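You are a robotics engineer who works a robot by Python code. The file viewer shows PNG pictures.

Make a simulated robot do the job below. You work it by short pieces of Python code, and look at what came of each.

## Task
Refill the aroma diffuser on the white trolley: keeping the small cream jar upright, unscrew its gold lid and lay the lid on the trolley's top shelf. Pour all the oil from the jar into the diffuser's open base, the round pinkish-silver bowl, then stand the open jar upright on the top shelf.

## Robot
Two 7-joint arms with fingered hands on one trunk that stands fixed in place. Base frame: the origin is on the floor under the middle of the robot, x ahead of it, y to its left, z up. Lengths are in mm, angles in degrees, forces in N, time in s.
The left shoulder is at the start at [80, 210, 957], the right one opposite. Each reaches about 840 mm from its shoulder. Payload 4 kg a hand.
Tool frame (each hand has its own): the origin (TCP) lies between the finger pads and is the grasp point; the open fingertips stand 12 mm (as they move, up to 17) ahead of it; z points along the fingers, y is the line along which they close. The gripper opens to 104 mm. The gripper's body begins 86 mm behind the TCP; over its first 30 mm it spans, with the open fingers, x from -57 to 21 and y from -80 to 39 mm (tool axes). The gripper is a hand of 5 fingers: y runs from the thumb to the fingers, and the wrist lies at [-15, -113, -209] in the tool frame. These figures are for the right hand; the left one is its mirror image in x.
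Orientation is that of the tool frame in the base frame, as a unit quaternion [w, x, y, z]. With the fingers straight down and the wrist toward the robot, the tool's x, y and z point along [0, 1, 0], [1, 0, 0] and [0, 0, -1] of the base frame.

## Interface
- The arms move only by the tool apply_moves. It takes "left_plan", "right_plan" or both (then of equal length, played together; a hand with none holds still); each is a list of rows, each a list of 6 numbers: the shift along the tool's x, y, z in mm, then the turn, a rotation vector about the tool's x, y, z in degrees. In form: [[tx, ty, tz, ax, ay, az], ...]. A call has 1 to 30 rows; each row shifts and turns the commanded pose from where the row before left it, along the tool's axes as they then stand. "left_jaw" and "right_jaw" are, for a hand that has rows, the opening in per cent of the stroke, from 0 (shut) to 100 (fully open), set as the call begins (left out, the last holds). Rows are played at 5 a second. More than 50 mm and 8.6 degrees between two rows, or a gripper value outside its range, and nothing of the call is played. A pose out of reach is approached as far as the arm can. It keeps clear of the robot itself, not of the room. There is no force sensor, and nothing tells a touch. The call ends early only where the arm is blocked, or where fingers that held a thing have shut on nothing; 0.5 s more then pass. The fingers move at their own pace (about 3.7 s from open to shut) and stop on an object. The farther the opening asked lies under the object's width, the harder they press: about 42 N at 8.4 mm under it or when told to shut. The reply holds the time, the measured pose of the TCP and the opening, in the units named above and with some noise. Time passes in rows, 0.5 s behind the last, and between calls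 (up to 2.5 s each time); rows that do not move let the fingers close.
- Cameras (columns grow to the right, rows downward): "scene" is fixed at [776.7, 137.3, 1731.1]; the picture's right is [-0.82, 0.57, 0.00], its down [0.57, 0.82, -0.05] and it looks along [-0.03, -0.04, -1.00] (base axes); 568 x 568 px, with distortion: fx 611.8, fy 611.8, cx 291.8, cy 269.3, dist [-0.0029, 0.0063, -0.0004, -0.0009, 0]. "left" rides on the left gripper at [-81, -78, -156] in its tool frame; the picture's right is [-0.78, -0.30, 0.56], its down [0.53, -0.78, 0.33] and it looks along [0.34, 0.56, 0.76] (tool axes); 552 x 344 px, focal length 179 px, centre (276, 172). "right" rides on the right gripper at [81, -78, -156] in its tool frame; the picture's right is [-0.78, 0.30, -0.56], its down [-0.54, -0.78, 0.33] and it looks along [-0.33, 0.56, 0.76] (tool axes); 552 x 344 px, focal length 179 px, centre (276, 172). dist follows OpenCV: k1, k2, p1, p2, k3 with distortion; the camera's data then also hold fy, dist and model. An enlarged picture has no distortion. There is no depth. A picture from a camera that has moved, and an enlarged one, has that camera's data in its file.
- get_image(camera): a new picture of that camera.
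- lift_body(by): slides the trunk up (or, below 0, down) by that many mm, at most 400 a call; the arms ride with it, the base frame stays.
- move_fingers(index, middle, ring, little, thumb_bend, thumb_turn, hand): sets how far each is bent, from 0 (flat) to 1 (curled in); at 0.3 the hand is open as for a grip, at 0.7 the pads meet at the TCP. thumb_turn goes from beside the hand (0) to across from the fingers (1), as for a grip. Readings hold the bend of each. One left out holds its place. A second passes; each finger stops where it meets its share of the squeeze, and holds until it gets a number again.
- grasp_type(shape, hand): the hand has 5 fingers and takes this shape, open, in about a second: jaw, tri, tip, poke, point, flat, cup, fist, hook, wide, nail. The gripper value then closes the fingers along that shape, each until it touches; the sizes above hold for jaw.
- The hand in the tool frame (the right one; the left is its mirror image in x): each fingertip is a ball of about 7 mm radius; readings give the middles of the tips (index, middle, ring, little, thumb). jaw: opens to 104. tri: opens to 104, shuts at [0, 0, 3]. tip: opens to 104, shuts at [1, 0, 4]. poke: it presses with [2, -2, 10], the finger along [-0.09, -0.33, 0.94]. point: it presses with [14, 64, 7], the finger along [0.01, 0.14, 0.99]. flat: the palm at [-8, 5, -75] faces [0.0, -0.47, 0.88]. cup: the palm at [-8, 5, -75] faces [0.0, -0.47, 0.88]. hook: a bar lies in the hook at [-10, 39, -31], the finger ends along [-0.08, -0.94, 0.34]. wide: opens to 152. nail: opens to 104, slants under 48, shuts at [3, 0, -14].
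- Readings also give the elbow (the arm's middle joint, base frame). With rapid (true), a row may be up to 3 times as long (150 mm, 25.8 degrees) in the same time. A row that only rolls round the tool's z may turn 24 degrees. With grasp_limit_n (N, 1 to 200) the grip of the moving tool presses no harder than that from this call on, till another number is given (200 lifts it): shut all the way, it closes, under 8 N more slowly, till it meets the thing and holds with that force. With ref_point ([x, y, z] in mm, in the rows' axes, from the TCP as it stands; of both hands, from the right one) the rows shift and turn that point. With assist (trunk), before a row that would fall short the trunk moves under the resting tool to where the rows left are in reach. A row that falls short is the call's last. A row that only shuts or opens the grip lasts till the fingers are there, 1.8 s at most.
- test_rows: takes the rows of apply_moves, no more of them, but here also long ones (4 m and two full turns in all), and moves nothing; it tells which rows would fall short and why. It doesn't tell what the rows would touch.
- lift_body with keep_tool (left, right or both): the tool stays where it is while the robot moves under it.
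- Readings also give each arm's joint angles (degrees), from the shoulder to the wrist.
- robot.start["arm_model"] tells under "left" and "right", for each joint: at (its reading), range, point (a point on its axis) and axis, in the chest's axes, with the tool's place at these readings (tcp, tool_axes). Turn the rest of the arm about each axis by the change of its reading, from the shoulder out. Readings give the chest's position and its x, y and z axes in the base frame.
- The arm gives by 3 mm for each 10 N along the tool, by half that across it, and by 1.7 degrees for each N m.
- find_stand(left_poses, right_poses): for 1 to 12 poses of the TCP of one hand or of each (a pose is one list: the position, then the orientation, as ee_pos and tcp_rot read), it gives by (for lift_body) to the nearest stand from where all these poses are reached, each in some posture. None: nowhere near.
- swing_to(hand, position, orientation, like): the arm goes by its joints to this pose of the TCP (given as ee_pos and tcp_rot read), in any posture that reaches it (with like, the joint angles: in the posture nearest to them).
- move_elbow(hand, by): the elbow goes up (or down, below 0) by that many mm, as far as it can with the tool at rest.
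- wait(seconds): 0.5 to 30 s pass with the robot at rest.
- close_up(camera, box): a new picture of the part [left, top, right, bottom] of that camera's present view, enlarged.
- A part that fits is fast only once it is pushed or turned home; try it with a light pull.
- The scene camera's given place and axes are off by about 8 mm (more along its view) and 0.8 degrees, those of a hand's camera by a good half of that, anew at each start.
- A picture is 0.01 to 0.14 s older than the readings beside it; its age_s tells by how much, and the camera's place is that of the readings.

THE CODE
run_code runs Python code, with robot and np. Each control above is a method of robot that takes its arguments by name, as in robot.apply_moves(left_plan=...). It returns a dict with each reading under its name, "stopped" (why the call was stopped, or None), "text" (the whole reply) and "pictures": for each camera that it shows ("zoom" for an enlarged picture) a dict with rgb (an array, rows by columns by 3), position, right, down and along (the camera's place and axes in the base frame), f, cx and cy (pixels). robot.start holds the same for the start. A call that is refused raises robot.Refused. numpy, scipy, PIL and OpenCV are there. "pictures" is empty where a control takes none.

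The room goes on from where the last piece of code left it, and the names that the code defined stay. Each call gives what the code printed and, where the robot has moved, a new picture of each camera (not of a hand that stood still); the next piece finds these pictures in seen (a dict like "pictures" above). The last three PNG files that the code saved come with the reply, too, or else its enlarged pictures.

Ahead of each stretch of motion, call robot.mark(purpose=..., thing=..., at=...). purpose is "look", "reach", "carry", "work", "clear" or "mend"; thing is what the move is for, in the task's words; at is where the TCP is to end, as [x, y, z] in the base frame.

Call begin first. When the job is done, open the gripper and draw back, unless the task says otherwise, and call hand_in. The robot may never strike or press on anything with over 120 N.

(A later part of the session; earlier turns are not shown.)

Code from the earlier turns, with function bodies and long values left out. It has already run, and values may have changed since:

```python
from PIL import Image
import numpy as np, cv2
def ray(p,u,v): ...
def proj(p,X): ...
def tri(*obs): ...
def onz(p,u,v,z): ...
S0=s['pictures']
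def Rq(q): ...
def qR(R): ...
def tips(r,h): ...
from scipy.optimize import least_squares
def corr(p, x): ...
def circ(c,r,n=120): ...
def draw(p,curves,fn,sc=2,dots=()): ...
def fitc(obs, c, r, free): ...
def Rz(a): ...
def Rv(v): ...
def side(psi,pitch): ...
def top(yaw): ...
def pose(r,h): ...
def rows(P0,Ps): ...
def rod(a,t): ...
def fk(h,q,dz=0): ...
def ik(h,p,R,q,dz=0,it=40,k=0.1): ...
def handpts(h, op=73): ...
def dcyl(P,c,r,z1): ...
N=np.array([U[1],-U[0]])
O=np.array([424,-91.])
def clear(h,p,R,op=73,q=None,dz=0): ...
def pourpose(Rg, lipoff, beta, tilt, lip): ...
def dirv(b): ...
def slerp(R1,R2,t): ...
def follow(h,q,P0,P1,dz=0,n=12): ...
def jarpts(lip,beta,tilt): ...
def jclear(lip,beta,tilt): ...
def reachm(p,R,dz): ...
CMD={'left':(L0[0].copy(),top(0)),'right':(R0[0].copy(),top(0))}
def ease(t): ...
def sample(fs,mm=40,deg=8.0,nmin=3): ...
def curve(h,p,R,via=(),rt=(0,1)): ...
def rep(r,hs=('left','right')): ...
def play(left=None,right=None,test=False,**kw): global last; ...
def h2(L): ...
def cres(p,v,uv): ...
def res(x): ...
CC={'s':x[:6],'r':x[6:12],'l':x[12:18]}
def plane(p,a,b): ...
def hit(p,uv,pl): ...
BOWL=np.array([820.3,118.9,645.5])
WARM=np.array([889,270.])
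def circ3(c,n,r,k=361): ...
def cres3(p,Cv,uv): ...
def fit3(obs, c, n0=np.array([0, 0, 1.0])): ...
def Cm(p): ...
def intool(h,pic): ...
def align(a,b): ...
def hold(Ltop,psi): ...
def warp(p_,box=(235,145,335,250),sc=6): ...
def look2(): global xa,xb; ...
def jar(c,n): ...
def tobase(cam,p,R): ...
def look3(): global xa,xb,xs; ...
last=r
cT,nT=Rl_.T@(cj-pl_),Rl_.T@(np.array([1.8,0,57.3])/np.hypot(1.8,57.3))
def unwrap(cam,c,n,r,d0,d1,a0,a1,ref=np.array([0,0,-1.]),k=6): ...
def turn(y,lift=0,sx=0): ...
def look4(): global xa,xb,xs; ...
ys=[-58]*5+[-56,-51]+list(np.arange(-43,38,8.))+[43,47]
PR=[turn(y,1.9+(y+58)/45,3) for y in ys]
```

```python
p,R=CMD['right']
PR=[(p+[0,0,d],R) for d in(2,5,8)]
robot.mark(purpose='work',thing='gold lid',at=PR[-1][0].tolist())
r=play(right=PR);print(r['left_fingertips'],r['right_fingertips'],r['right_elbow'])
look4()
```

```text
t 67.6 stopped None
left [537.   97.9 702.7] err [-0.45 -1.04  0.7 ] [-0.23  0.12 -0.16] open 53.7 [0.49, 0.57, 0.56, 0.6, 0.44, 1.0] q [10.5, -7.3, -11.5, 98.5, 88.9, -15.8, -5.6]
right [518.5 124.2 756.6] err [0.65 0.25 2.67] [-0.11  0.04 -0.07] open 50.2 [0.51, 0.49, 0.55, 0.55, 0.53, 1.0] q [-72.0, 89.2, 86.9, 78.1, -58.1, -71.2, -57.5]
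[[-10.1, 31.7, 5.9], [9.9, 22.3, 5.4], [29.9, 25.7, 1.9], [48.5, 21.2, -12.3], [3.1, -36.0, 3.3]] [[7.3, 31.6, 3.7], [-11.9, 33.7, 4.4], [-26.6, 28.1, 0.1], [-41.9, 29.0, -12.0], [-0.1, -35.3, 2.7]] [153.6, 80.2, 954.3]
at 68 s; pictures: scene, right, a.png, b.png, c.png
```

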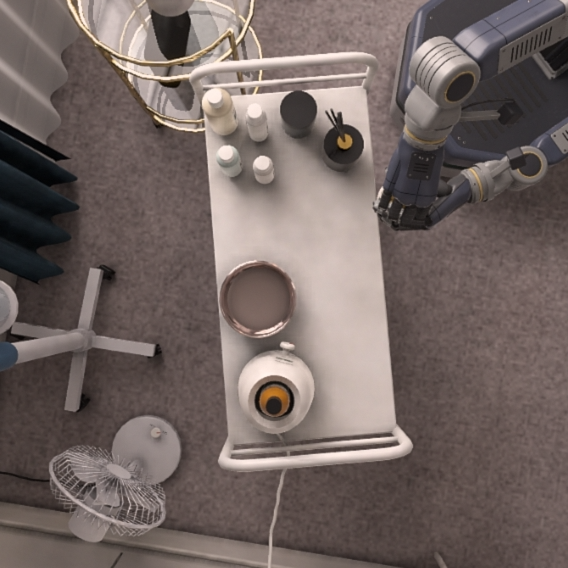

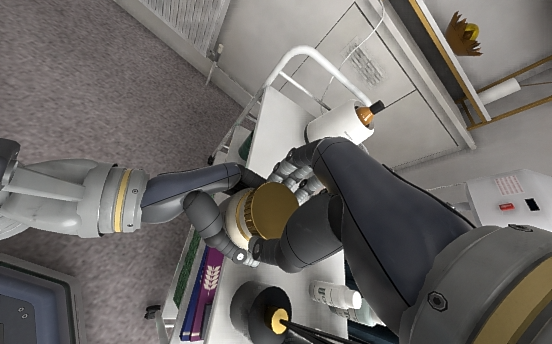

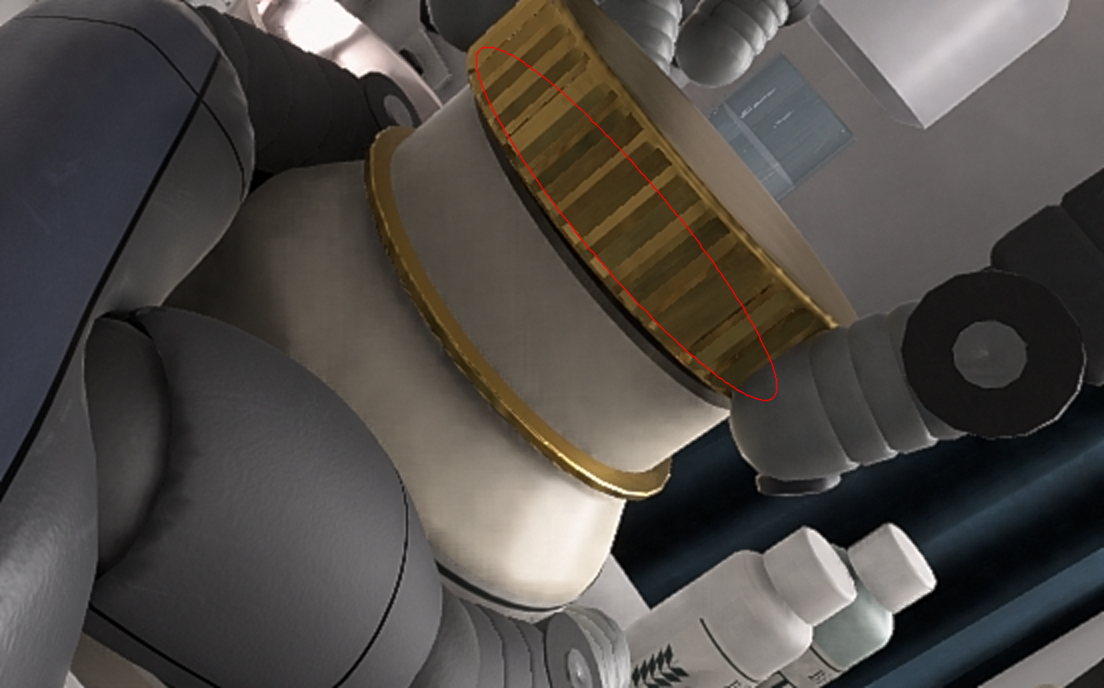

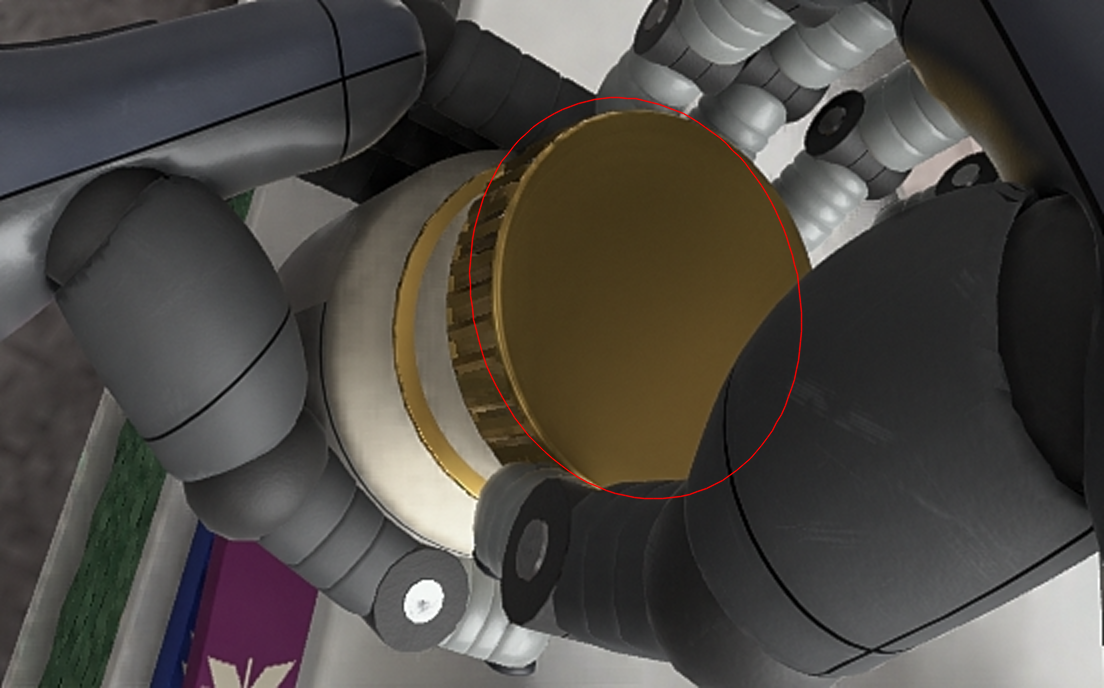

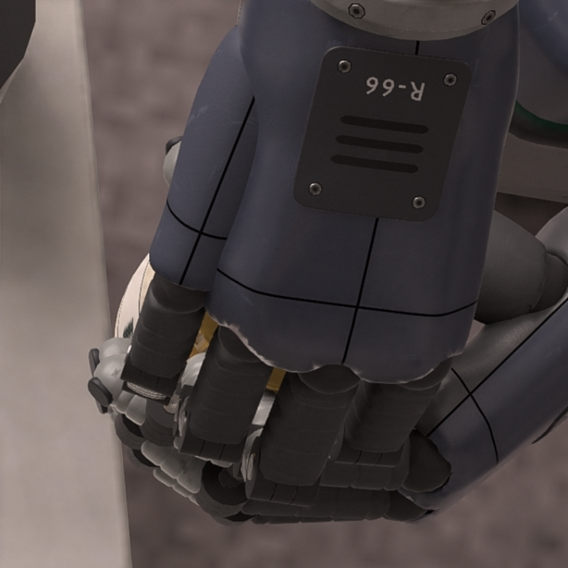

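```python
pl0,Rl0=CMD['left'];pr0,Rr0=CMD['right']
LW=pl0+[70,175,0]
fl=curve('left',LW,Rl0,via=[pl0+[10,80,0]])
LID=np.array([622,105,602.5]);fr=curve('right',LID,top(3),via=[pr0+[0,0,60],[590,110,800],[625,105,790],[622,105,700]],rt=(.2,.8))
def sm(t):t=np.clip(t,0,1);return t*t*(3-2*t)
ts=np.linspace(0,1,23)[1:]
PL=[fl(sm((t-.08)/.66)) for t in ts];PR=[fr(0.35*t+0.65*sm(t)) for t in ts]
def gap(a,b):
    A_=np.r_[handpts('left',70),[[*(cT-36*nT),37],[*(cT-60*nT),40]]];B_=handpts('right',58)
    Pa=a[0]+A_[:,:3]@a[1].T;Pb=b[0]+B_[:,:3]@b[1].T
    return int((np.linalg.norm(Pa[:,None]-Pb[None],axis=2)-A_[:,3][:,None]-B_[:,3][None]).min())
print([gap(a,b) for a,b in zip(PL,PR)])
print([(int(np.linalg.norm((b[0]-a[0]-a[1]@cT)[:2])),int((b[0]-a[0]-a[1]@cT)[2])) for a,b in zip(PL,PR)])
q=np.array(last['right_joint angles']);o=[]
for P_ in PR:
    q,e=ik('right',*P_,q);o.append(clear('right',*P_,58,q)['reed'])
print(o,q,clear('right',*P_,58,q),clear('left',*PL[-1]));print(np.linalg.norm(np.array(rows(CMD['right'],PR))[:,:3],axis=1))
play(left=PL,right=PR,test=True)
```

```text
[16, 21, 28, 32, 36, 41, 49, 58, 70, 82, 95, 107, 119, 123, 126, 126, 110, 97, 85, 73, 64, 57]
[(6, 16), (5, 23), (1, 30), (7, 37), (19, 43), (35, 47), (53, 49), (72, 49), (92, 46), (112, 41), (132, 33), (149, 22), (164, 8), (177, -7), (185, -25), (190, -44), (190, -64), (191, -83), (191, -101), (191, -117), (191, -130), (191, -140)]
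[71, 74, 77, 80, 82, 84, 84, 83, 80, 77, 72, 66, 60, 55, 54, 54, 51, 50, 43, 40, 39, 39] [-53.64  61.24  57.43  44.43 -58.42 -53.62  18.12] {'shelf': 2, 'bowl': 81, 'warm': 198, 'reed': 39, 'bott': 93} {'shelf': 71, 'bowl': 181, 'warm': 169, 'reed': 223, 'bott': 301}
[ 5.67  6.98  7.73  8.21  8.73  9.42 10.2  10.94 11.56 12.16 12.91 13.97
 15.37 16.91 18.34 19.34 19.69 19.25 17.95 15.84 13.03  9.63]
22 ['every row is in reach']
at 68 s; pictures: scene
```

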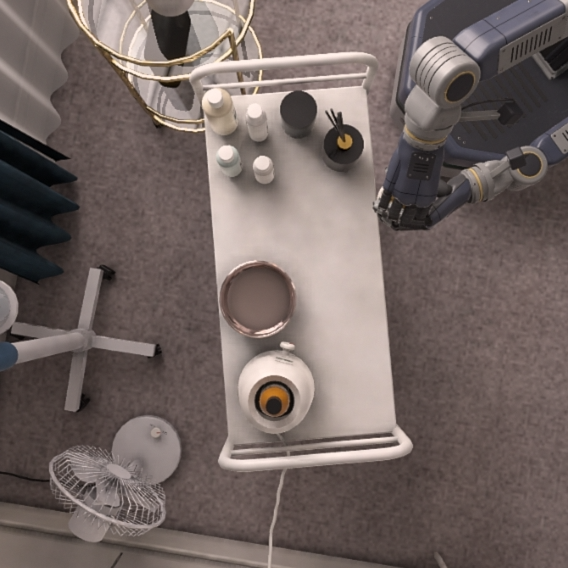

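```python
PR[-1]=(np.array([622,105,605.]),PR[-1][1])
robot.mark(purpose='carry',thing='gold lid',at=[622,105,601])
r=play(left=PL,right=PR);r12=r;print(r['left_fingertips'],r['right_fingertips'],r['right_elbow'])
pl_,Rl_=pose(r,'left');pr_,Rr_=pose(r,'right')
def zoomat(camname,X,w,h=None):
    h=h or w
    if camname=='scene':cam=corr(S0['scene'],CC['s']);W_,H_=568,568
    else:cam=tobase(intool(camname,S0[camname]),*pose(last,camname));W_,H_=552,344
    u,v=proj(cam,X)[0];u=int(np.clip(u-w/2,0,W_-w));v=int(np.clip(v-h/2,0,H_-h))
    z=robot.close_up(camera=camname,box=[u,v,u+w,v+h])['pictures']['zoom']
    return corr(z,CC['s']) if camname=='scene' else tobase(intool(camname,z),*pose(last,camname))
lc=pr_+Rr_@[-5,0,-5]
ua=zoomat('left',lc,110,70);ub=zoomat('right',lc,130,100);us=zoomat('scene',pl_+Rl_@cT,94)
cv=[circ(lc,30.1),circ([lc[0],lc[1],588],31)]
draw(ua,cv,'a.png');draw(ub,cv,'b.png');draw(us,[],'c.png')
```

```text
t 73.1 stopped None
left [608.5 272.7 703.7] err [ 1.05 -1.24  1.7 ] [-0.23  0.11 -0.02] open 53.7 [0.49, 0.57, 0.56, 0.6, 0.44, 1.0] q [21.0, 14.0, 8.7, 77.4, 88.6, -46.1, -5.3]
right [621.3 104.8 606.4] err [-0.7 -0.2  1.4] [-0.4  -0.09 -0.  ] open 50.5 [0.51, 0.49, 0.55, 0.55, 0.52, 1.0] q [-58.2, 69.9, 81.3, 46.1, -77.5, -45.6, 12.8]
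[[-10.1, 31.7, 5.9], [9.9, 22.3, 5.4], [29.9, 25.7, 1.9], [48.5, 21.2, -12.3], [3.1, -36.0, 3.3]] [[6.1, 31.8, 3.7], [-11.9, 33.7, 4.4], [-26.6, 28.1, 0.1], [-41.9, 29.0, -12.0], [-0.1, -35.3, 2.7]] [211.5, 38.3, 851.8]
at 73 s; pictures: scene, right, left, a.png, b.png, c.png
```

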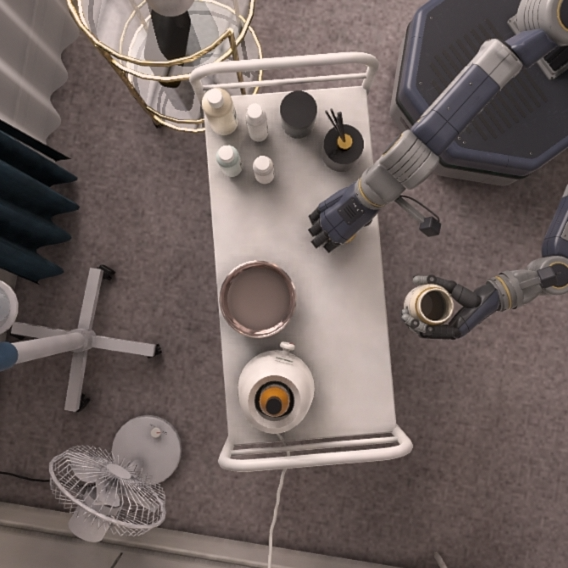

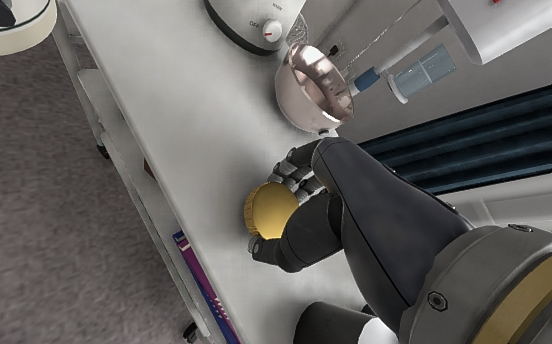

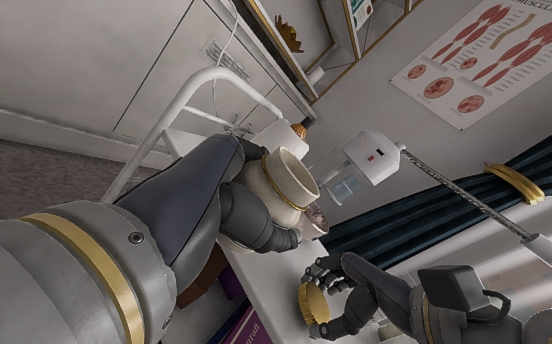

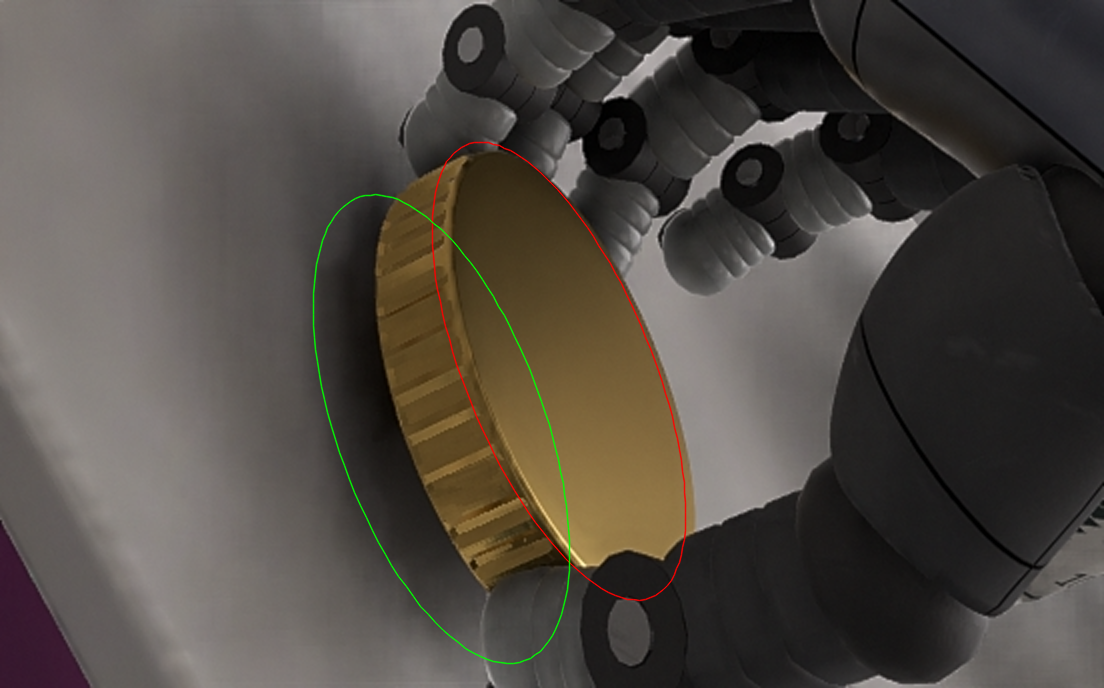

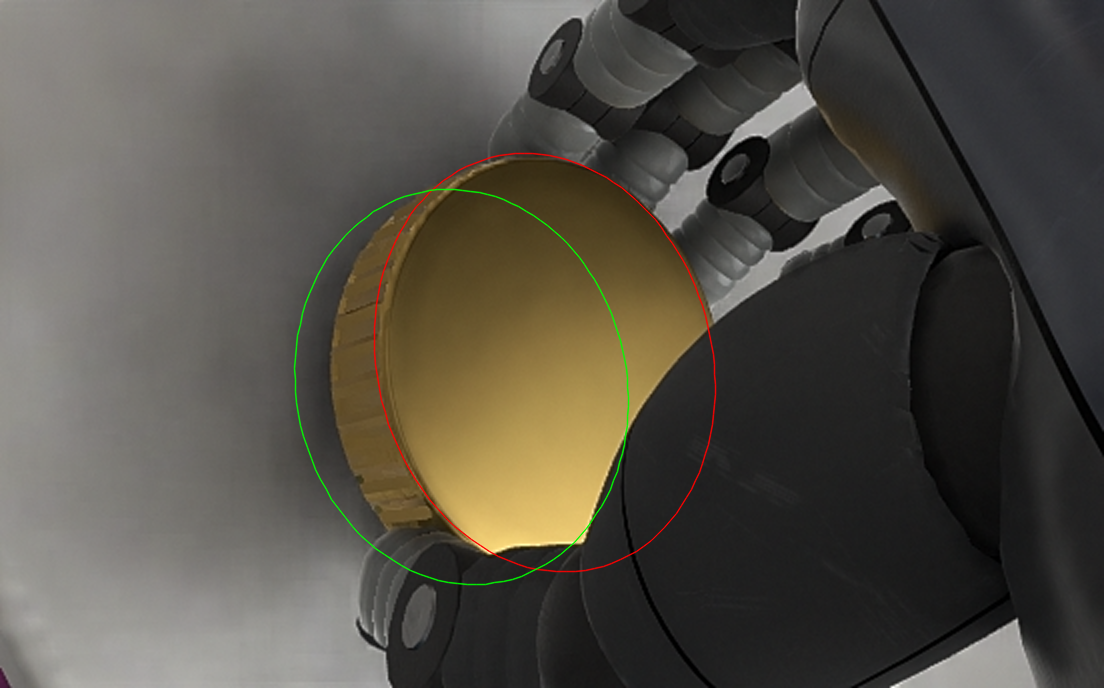

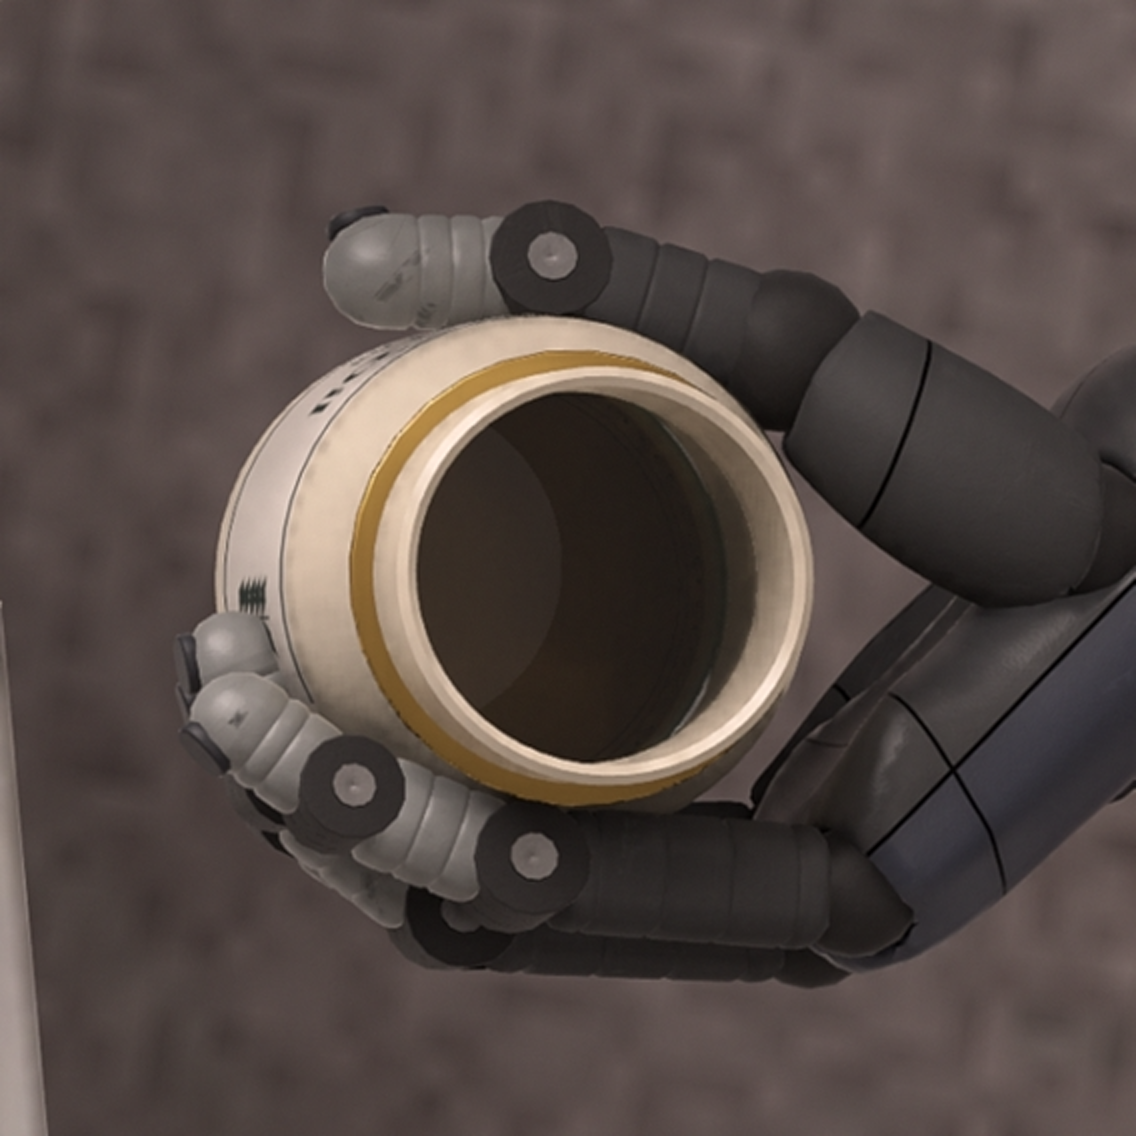

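```python
p,R=CMD['right']
r=play(right=[(p-[0,0,3.5],R),(p-[0,0,6],R)]);print(r['right_fingertips'])
robot.mark(purpose='clear',thing='gold lid',at=[570,-200,900])
r=play(right=[CMD['right']],right_jaw=72);print(r['right_fingertips'])
ua=zoomat('left',lc,110,70);draw(ua,[circ([lc[0],lc[1],602],30.1),circ([lc[0],lc[1],588],31)],'a.png')
im=us['rgb'].astype(float);Image.fromarray(cv2.resize((np.clip(im/90,0,1)**.8*255).astype(np.uint8)[150:420,170:440],None,fx=3,fy=3)).save('b.png')
uj=zoomat('left',pl_+Rl_@(cT-30*nT),130,120);draw(uj,jar(pl_+Rl_@cT,Rl_@nT),'c.png')
```

```text
t 73.8 stopped None
left [608.6 272.6 703.8] err [ 1.15 -1.34  1.8 ] [-0.08  0.22 -0.08] open 53.7 [0.49, 0.57, 0.56, 0.6, 0.44, 1.0] q [21.0, 14.0, 8.7, 77.4, 88.6, -46.1, -5.3]
right [622.1 104.1 600.1] err [ 0.1 -0.9  1.1] [-0.32 -0.01  0.08] open 50.5 [0.51, 0.49, 0.55, 0.55, 0.52, 1.0] q [-57.9, 69.1, 81.1, 45.3, -77.5, -45.0, 13.5]
[[6.1, 31.8, 3.7], [-11.9, 33.7, 4.4], [-26.6, 28.1, 0.1], [-41.9, 29.0, -12.0], [-0.1, -35.3, 2.7]]
t 75.0 stopped None
left [608.5 272.6 703.8] err [ 1.05 -1.34  1.8 ] [-0.08  0.22 -0.08] open 53.7 [0.49, 0.57, 0.56, 0.6, 0.44, 1.0] q [21.0, 14.0, 8.7, 77.4, 88.6, -46.1, -5.3]
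right [622.2 104.1 600.5] err [ 0.2 -0.9  1.5] [-0.32 -0.17  0.08] open 75.9 [0.41, 0.41, 0.42, 0.43, 0.41, 0.99] q [-57.9, 69.2, 81.1, 45.4, -77.5, -45.0, 13.5]
[[6.1, 44.2, 4.3], [-10.8, 44.5, 4.7], [-27.2, 44.3, -0.1], [-43.5, 44.6, -12.6], [-0.1, -46.6, 3.4]]
at 75 s; pictures: scene, right, a.png, b.png, c.png
```

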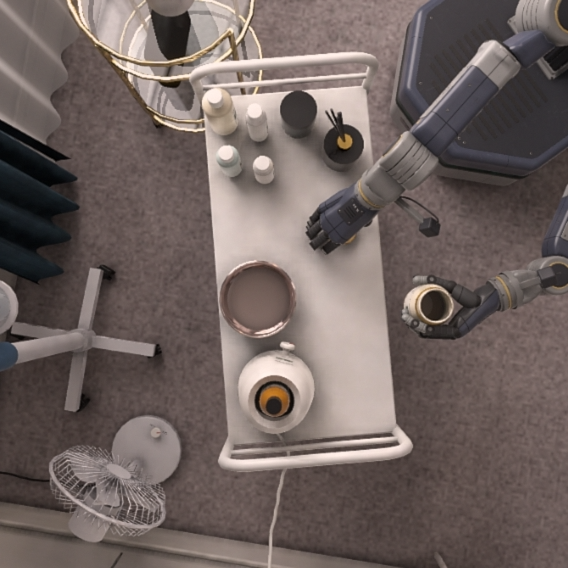

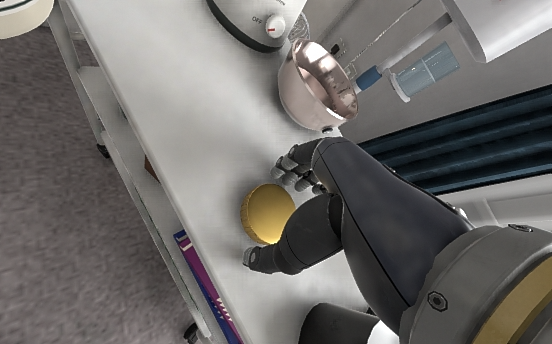

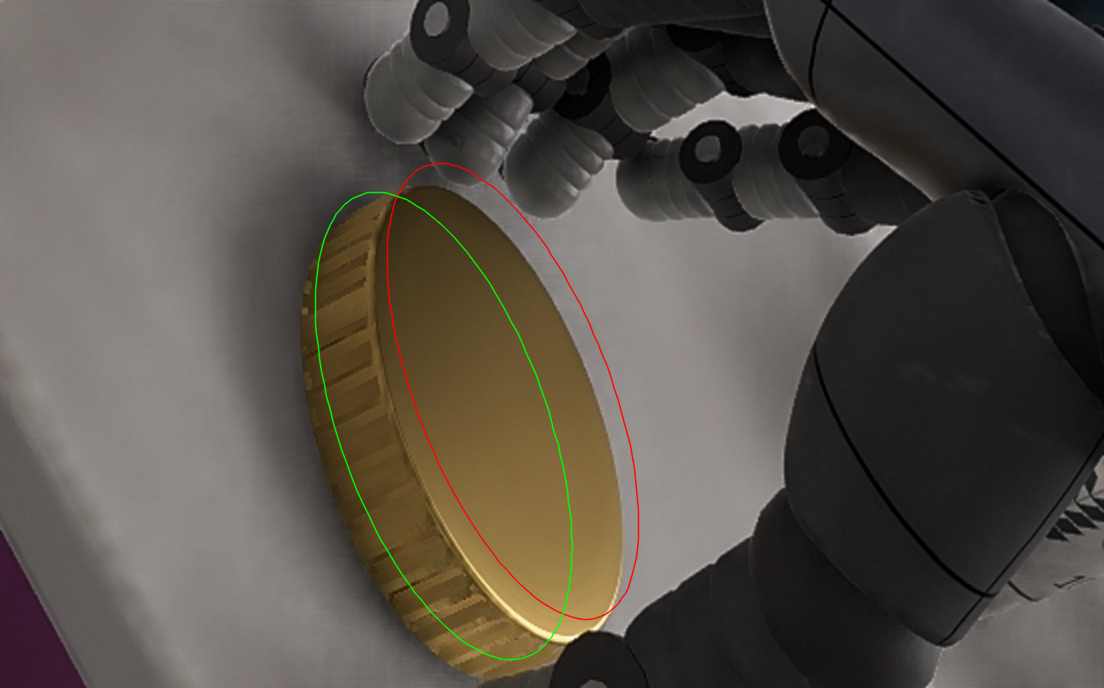

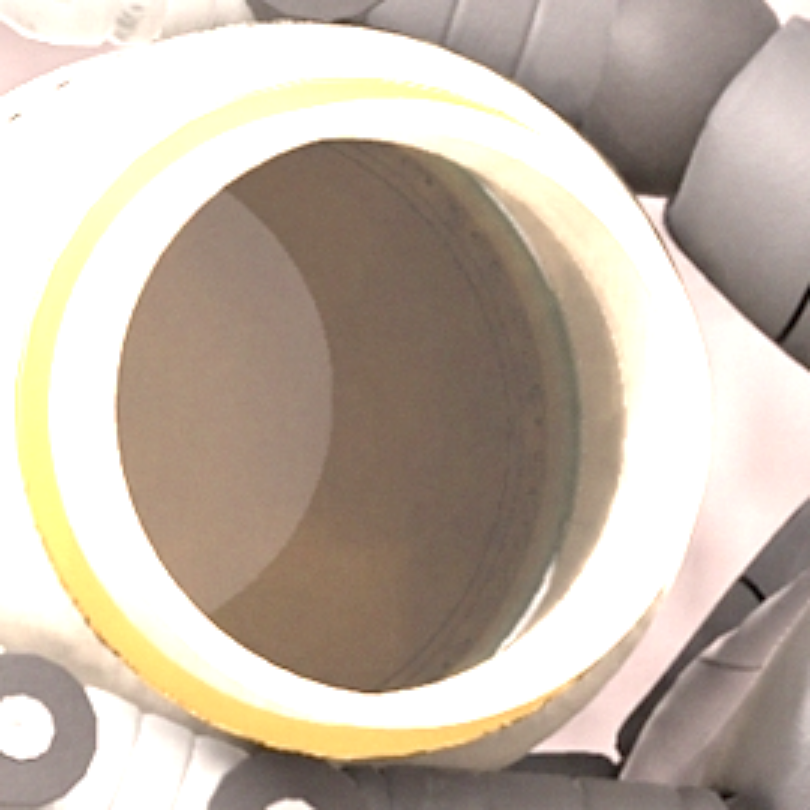

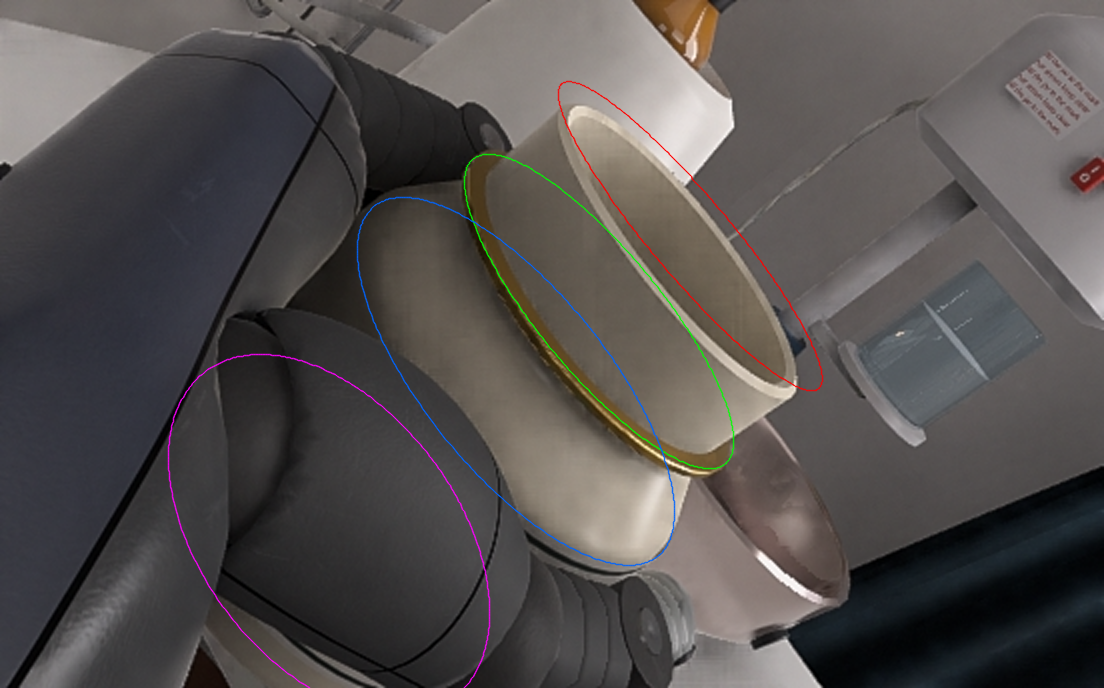

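```python
SH=586.
pl_,Rl_=pose(last,'left')
ob=[(uj,0,27.8,h2([(575,105),(560,125),(590,195),(670,300),(760,385),(790,395),(797,365),(750,265),(660,160)])),(uj,16.3,31,h2([(464,185),(505,300),(600,415),(705,475)])),(uj,32.5,36.3,h2([(405,186),(620,568)])),
(us,0,27.8,h2([(397,575),(605,367),(813,575),(605,783)])),(us,16.3,31,h2([(350,578),(580,350),(580,806)])),(us,33.5,36.3,h2([(281,580),(320,438)])),(us,76,36.3,h2([(226,580),(262,455)]))]
def f(y):
    n=Rv([y[3],y[4],0])@[0,0,1.];o=[]
    for p,d,r_,uv in ob:o+=cres3(p,circ3(y[:3]+(y[5:8] if p is us else 0)-d*n,n,r_),uv)
    return np.r_[np.array(o)/2,y[5:8]/2]
o=least_squares(f,np.r_[pl_+Rl_@cT,.1,.1,0,0,0]);y=o.x;nb=Rv([y[3],y[4],0])@[0,0,1.];print(y,nb*57.3,np.abs(o.fun).max())
mT,nT=Rl_.T@(y[:3]-pl_),Rl_.T@nb;print(mT,nT);cT=mT+2.5*nT
def leftpts():
    S=[(-10,31.7,6,8),(-10,39,-8,10),(-11,46,-33,11),(-12,36,-55,11),(-12,28,-80,13),(10,22,5,8),(10,35,-7,10),(10,50,-28,11),(30,26,2,8),(30,48,-30,11),(48.5,21,-12,8),(48,40,-40,11),(45,22,-80,14),(15,30,-78,14),
    (3,-36,3,8),(1,-42,-16,11),(0,-35,-48,12),(0,-30,-70,17),(0,-35,-105,24),(35,-35,-105,24),(15,-70,-150,42),(15,-113,-209,50),(-86,-87,-168,28),(-45,-85,-172,14)]
    return np.array(S,float)
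LS=leftpts();JP_=np.concatenate([circ3(mT-d*nT,nT,r_,17) for d,r_ in((0,28),(16,31),(32,37),(58,37),(82,37))])
LA=np.r_[LS,np.c_[JP_,np.zeros(len(JP_))]]
def lclear(p,R,q=None):
    P=p+LA[:,:3]@R.T;r=LA[:,3]
    if q is not None:
        JP=fk('left',q)[2];P=np.r_[P,[JP[5]+(JP[3]-JP[5])*t for t in np.linspace(0,1,6)]];r=np.r_[r,[52]*6]
    a=np.maximum(-(P[:,:2]-O)@N,0);b=P[:,2]-SH
    d={'shelf':np.where(a>0,np.hypot(a,np.maximum(b,0)),b),'lid':dcyl(P,np.array([620,101]),31,601),'bowl':dcyl(P,BOWL,68,646),'warm':np.minimum(dcyl(P,WARM,np.interp(P[:,2],[600,725],[70,58]),735),dcyl(P,WARM,25,782)),'reed':np.minimum(dcyl(P,np.array([537,-16]),38,660),dcyl(P,np.array([550,-32]),25,820)),'bott':np.minimum(dcyl(P,np.array([678,-65]),20,686),dcyl(P,np.array([640,-137]),20,720))}
    return {k:float((v-r).min()) for k,v in d.items()}
def upR(psi):R=side(psi,2);return align(R@nT,np.array([0,0,1.]))@R
def pp(tl,beta,psi,lip):
    R=upR(psi);return pourpose(R,R@mT+27*dirv(beta),beta,tl,np.array(lip,float))
for tl,hh in((45,80),(60,62),(75,50),(90,44),(105,40),(120,36),(132,36)):
    best=[]
    for beta in range(-95,-20,5):
        for psi in range(-60,-5,5):
            lip=BOWL-18*dirv(beta)+[-12,-4,hh];p,R=pp(tl,beta,psi,lip);c=lclear(p,R);c['reach']=reachm(p,R,0)
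            best.append((int(min(c.values())),beta,psi,{k:int(v) for k,v in c.items()}))
    best.sort(key=lambda t:-t[0]);print(tl,best[0],[b[:3] for b in best[1:7]])
```

```text
[590.2  293.31 742.58   1.26  -0.93  -0.91   2.42  -0.25] [-0.93 -1.26 57.28] 1.4116054140646472
[-37.6    1.01 -29.21] [-1.    0.06 -0.04]
45 (18, -30, -35, {'shelf': 74, 'lid': 103, 'bowl': 18, 'warm': 65, 'reed': 98, 'bott': 154, 'reach': 82}) [(18, -25, -30), (18, -25, -25), (17, -40, -45), (17, -40, -40), (17, -40, -20), (17, -35, -55)]
60 (24, -35, -30, {'shelf': 71, 'lid': 102, 'bowl': 24, 'warm': 61, 'reed': 76, 'bott': 160, 'reach': 57}) [(24, -30, -25), (24, -25, -25), (24, -25, -20), (23, -55, -50), (23, -55, -45), (23, -50, -45)]
75 (25, -45, -40, {'shelf': 78, 'lid': 115, 'bowl': 25, 'warm': 46, 'reed': 100, 'bott': 173, 'reach': 31}) [(25, -40, -35), (24, -60, -55), (24, -55, -50), (24, -50, -45), (24, -40, -40), (23, -60, -60)]
90 (24, -65, -50, {'shelf': 83, 'lid': 133, 'bowl': 24, 'warm': 24, 'reed': 102, 'bott': 135, 'reach': 26}) [(22, -65, -45), (22, -60, -45), (22, -60, -40), (22, -55, -35), (20, -70, -50), (20, -70, -45)]
105 (26, -75, -50, {'shelf': 88, 'lid': 145, 'bowl': 28, 'warm': 26, 'reed': 80, 'bott': 90, 'reach': 28}) [(26, -75, -45), (26, -70, -40), (25, -80, -20), (25, -80, -15), (25, -75, -40), (25, -75, -15)]
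120 (33, -80, -40, {'shelf': 93, 'lid': 103, 'bowl': 33, 'warm': 33, 'reed': 65, 'bott': 54, 'reach': 36}) [(33, -80, -35), (33, -80, -30), (33, -80, -25), (33, -80, -20), (33, -75, -30), (33, -75, -25)]
132 (35, -90, -50, {'shelf': 90, 'lid': 79, 'bowl': 35, 'warm': 36, 'reed': 74, 'bott': 70, 'reach': 38}) [(35, -80, -20), (34, -95, -60), (34, -95, -55), (34, -95, -50), (34, -95, -45), (34, -95, -40)]
at 75 s; pictures: none, as the robot has not moved
```

```python
from scipy.interpolate import PchipInterpolator as PC
K=PC([40,60,75,90,105,120,134],np.array([[-60,-50,88],[-61,-50,62],[-63,-49,48],[-66,-47,41],[-73,-45,35],[-80,-43,30],[-84,-43,28.]]))
def pour(tl):
    b,ps,hh=K(tl);return pp(tl,b,ps,BOWL-14*dirv(b)+[-10,-4,hh])
pl0,Rl0=CMD['left'];pr0,Rr0=CMD['right'];P45=pour(45)
RP=np.array([560,-200,905.]);fr=curve('right',RP,top(20),via=[pr0+[0,0,150],[610,100,930],[580,-20,915]],rt=(.15,1))
fl=curve('left',*P45,via=[[680,215,725]],rt=(.35,1))
ts=np.linspace(0,1,29)[1:]
PR=[fr(ease(min(1,t/.68))) for t in ts];PL=[fl(sm((t-.25)/.75)) for t in ts]
print([gap(a,b) for a,b in zip(PL,PR)]);print([int(min(lclear(*a).values())) for a in PL]);print([min(clear('right',*b,104).values()) for b in PR],np.linalg.norm(np.array(rows(CMD['right'],PR))[:,:3],axis=1).round())
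play(left=PL,right=PR,test=True)
tl=np.arange(50,135,6);PP=[pour(t) for t in tl]
play(left=PL[1::2]+PP,right=PR[1::2]+[PR[-1]]*len(PP),test=True)
q=np.array(last['left_joint angles'])
for a in PL:q,e=ik('left',*a,q)
for t,a in zip(tl,PP):
    q,e=ik('left',*a,q);print(t,a[0],q.round(),{k:int(v) for k,v in lclear(*a,q).items()},int(reachm(*a,0)))
```

```text
[67, 85, 103, 127, 136, 151, 172, 194, 215, 235, 255, 274, 293, 312, 330, 349, 368, 385, 392, 373, 354, 338, 324, 312, 303, 297, 293, 292]
[70, 70, 70, 70, 70, 70, 70, 70, 69, 68, 68, 68, 69, 70, 72, 73, 75, 77, 74, 63, 52, 42, 32, 24, 19, 16, 15, 15]
[19, 42, 50, 52, 51, 60, 75, 66, 55, 52, 56, 65, 72, 80, 95, 106, 118, 132, 145, 146, 146, 146, 146, 146, 146, 146, 146, 146] [18. 23. 27. 30. 32. 33. 32. 31. 29. 28. 28. 28. 30. 31. 31. 31. 29. 26.
 22.  1.  0.  0.  0.  0.  0.  0.  0.  0.]
28 ['every row is in reach']
29 ['every row is in reach']
50 [794.35 155.88 694.51] [ -2.  53.   1.  46.  -1. -40.  44.] {'shelf': 73, 'lid': 130, 'bowl': 13, 'warm': 25, 'reed': 149, 'bott': 188} 63
56 [793.58 158.22 690.35] [ -3.  55.  -0.  44.  -6. -43.  45.] {'shelf': 72, 'lid': 131, 'bowl': 15, 'warm': 24, 'reed': 143, 'bott': 189} 59
62 [793.11 160.32 687.2 ] [ -3.  57.  -2.  42. -10. -46.  45.] {'shelf': 72, 'lid': 130, 'bowl': 19, 'warm': 24, 'reed': 134, 'bott': 190} 54
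68 [793.32 162.33 684.81] [ -4.  59.  -4.  39. -14. -47.  46.] {'shelf': 73, 'lid': 129, 'bowl': 19, 'warm': 23, 'reed': 123, 'bott': 176} 48
74 [794.08 164.13 683.81] [ -5.  61.  -6.  36. -18. -49.  46.] {'shelf': 76, 'lid': 129, 'bowl': 17, 'warm': 23, 'reed': 112, 'bott': 162} 42
80 [795.2  165.56 684.62] [ -6.  63.  -8.  33. -22. -50.  46.] {'shelf': 77, 'lid': 130, 'bowl': 17, 'warm': 23, 'reed': 101, 'bott': 148} 36
86 [796.9  166.67 686.36] [ -7.  65. -10.  30. -26. -50.  47.] {'shelf': 78, 'lid': 132, 'bowl': 18, 'warm': 23, 'reed': 89, 'bott': 133} 31
92 [799.45 167.44 688.32] [ -8.  66. -13.  27. -30. -50.  46.] {'shelf': 79, 'lid': 134, 'bowl': 19, 'warm': 24, 'reed': 79, 'bott': 116} 26
98 [803.67 167.9  690.58] [ -8.  66. -16.  26. -33. -48.  45.] {'shelf': 80, 'lid': 137, 'bowl': 20, 'warm': 26, 'reed': 70, 'bott': 97} 25
104 [808.51 167.54 693.08] [ -8.  64. -19.  27. -37. -46.  44.] {'shelf': 81, 'lid': 141, 'bowl': 21, 'warm': 28, 'reed': 65, 'bott': 78} 25
110 [813.22 166.2  695.56] [ -7.  63. -23.  27. -41. -43.  43.] {'shelf': 83, 'lid': 141, 'bowl': 23, 'warm': 29, 'reed': 62, 'bott': 62} 26
116 [817.8  163.89 698.01] [ -6.  61. -26.  28. -45. -39.  43.] {'shelf': 85, 'lid': 120, 'bowl': 25, 'warm': 31, 'reed': 60, 'bott': 51} 28
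122 [821.18 160.9  700.55] [ -6.  61. -29.  28. -48. -37.  42.] {'shelf': 88, 'lid': 103, 'bowl': 28, 'warm': 35, 'reed': 57, 'bott': 46} 28
128 [823.76 157.44 702.97] [ -6.  60. -31.  28. -51. -35.  41.] {'shelf': 87, 'lid': 88, 'bowl': 27, 'warm': 38, 'reed': 55, 'bott': 45} 27
134 [825.7  153.66 705.33] [ -6.  60. -34.  27. -54. -34.  40.] {'shelf': 77, 'lid': 75, 'bowl': 27, 'warm': 42, 'reed': 52, 'bott': 48} 26
at 75 s; pictures: scene
```

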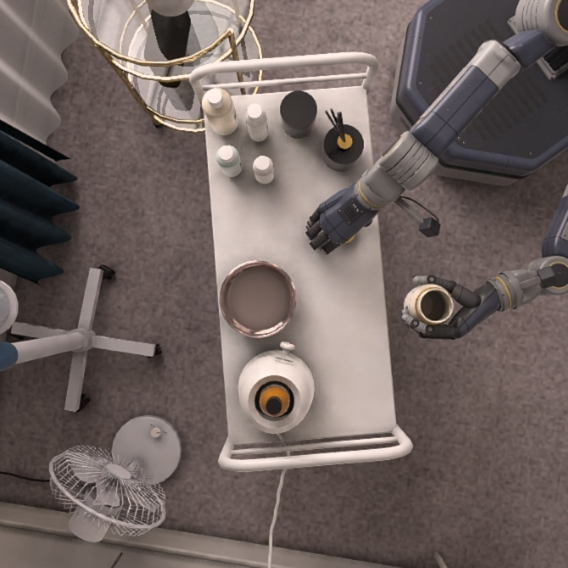

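```python
K=PC([30,45,60,75,90,105,120,134],np.array([[-60,-50,99],[-60,-50,85],[-61,-50,67],[-63,-49,52],[-66,-47,43],[-73,-45,36],[-80,-43,30],[-84,-43,28.]]))
fl=curve('left',*pour(35),via=[[680,215,725]],rt=(.45,1))
PL=[fl(sm((t-.2)/.8)) for t in ts];print([int(min(lclear(*a).values())) for a in PL])
robot.mark(purpose='carry',thing='small cream jar',at=PL[-1][0].tolist())
r=play(left=PL,right=PR);print(r['left_fingertips'],r['left_elbow'],r['right_elbow'])
def lookp():
    global ua,ub,us
    p,R=pose(last,'left');m,n=p+R@mT,R@nT;d=np.array([0,0,-1.])+n[2]*n;d/=np.linalg.norm(d);lip=m+27*d
    print('tilt',np.degrees(np.arccos(n[2])).round(1),'lip-bowl',lip-BOWL)
    ua=zoomat('left',(m+BOWL)/2,250,190);ub=zoomat('right',(m+BOWL)/2,130,90);us=zoomat('scene',(m+BOWL)/2+[0,25,0],150)
    cv=[circ3(m,n,27.8),circ(BOWL,67.6),np.array([lip,[lip[0],lip[1],610]])]
    draw(ua,cv[1:2],'a.png');draw(ub,cv,'b.png');draw(us,cv[:1],'c.png')
lookp()
```

```text
[70, 70, 70, 70, 70, 70, 69, 69, 68, 68, 68, 69, 71, 72, 74, 74, 76, 74, 62, 52, 42, 33, 26, 22, 22, 21, 21, 21]
t 81.1 stopped None
left [800.  147.5 710.6] err [ 2.27 -1.73  2.06] [-0.01  0.01  0.07] open 53.7 [0.49, 0.57, 0.56, 0.6, 0.44, 1.0] q [-0.2, 49.0, 1.3, 49.4, 13.7, -31.8, 43.0]
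right [ 559.6 -200.7  907.2] err [-0.4 -0.7  2.2] [ 0.01  0.41 -0.05] open 75.9 [0.41, 0.41, 0.42, 0.41, 0.41, 0.99] q [-37.8, 103.8, 70.7, 86.2, -68.0, -96.0, -64.8]
[[-10.1, 31.7, 5.9], [9.9, 22.3, 5.4], [29.9, 25.7, 1.9], [48.5, 21.2, -12.3], [3.1, -36.0, 3.3]] [291.1, 208.0, 745.7] [300.6, -15.5, 1022.6]
tilt 35.0 lip-bowl [-14.68   6.41  96.82]
at 81 s; pictures: scene, right, left, a.png, b.png, c.png
```

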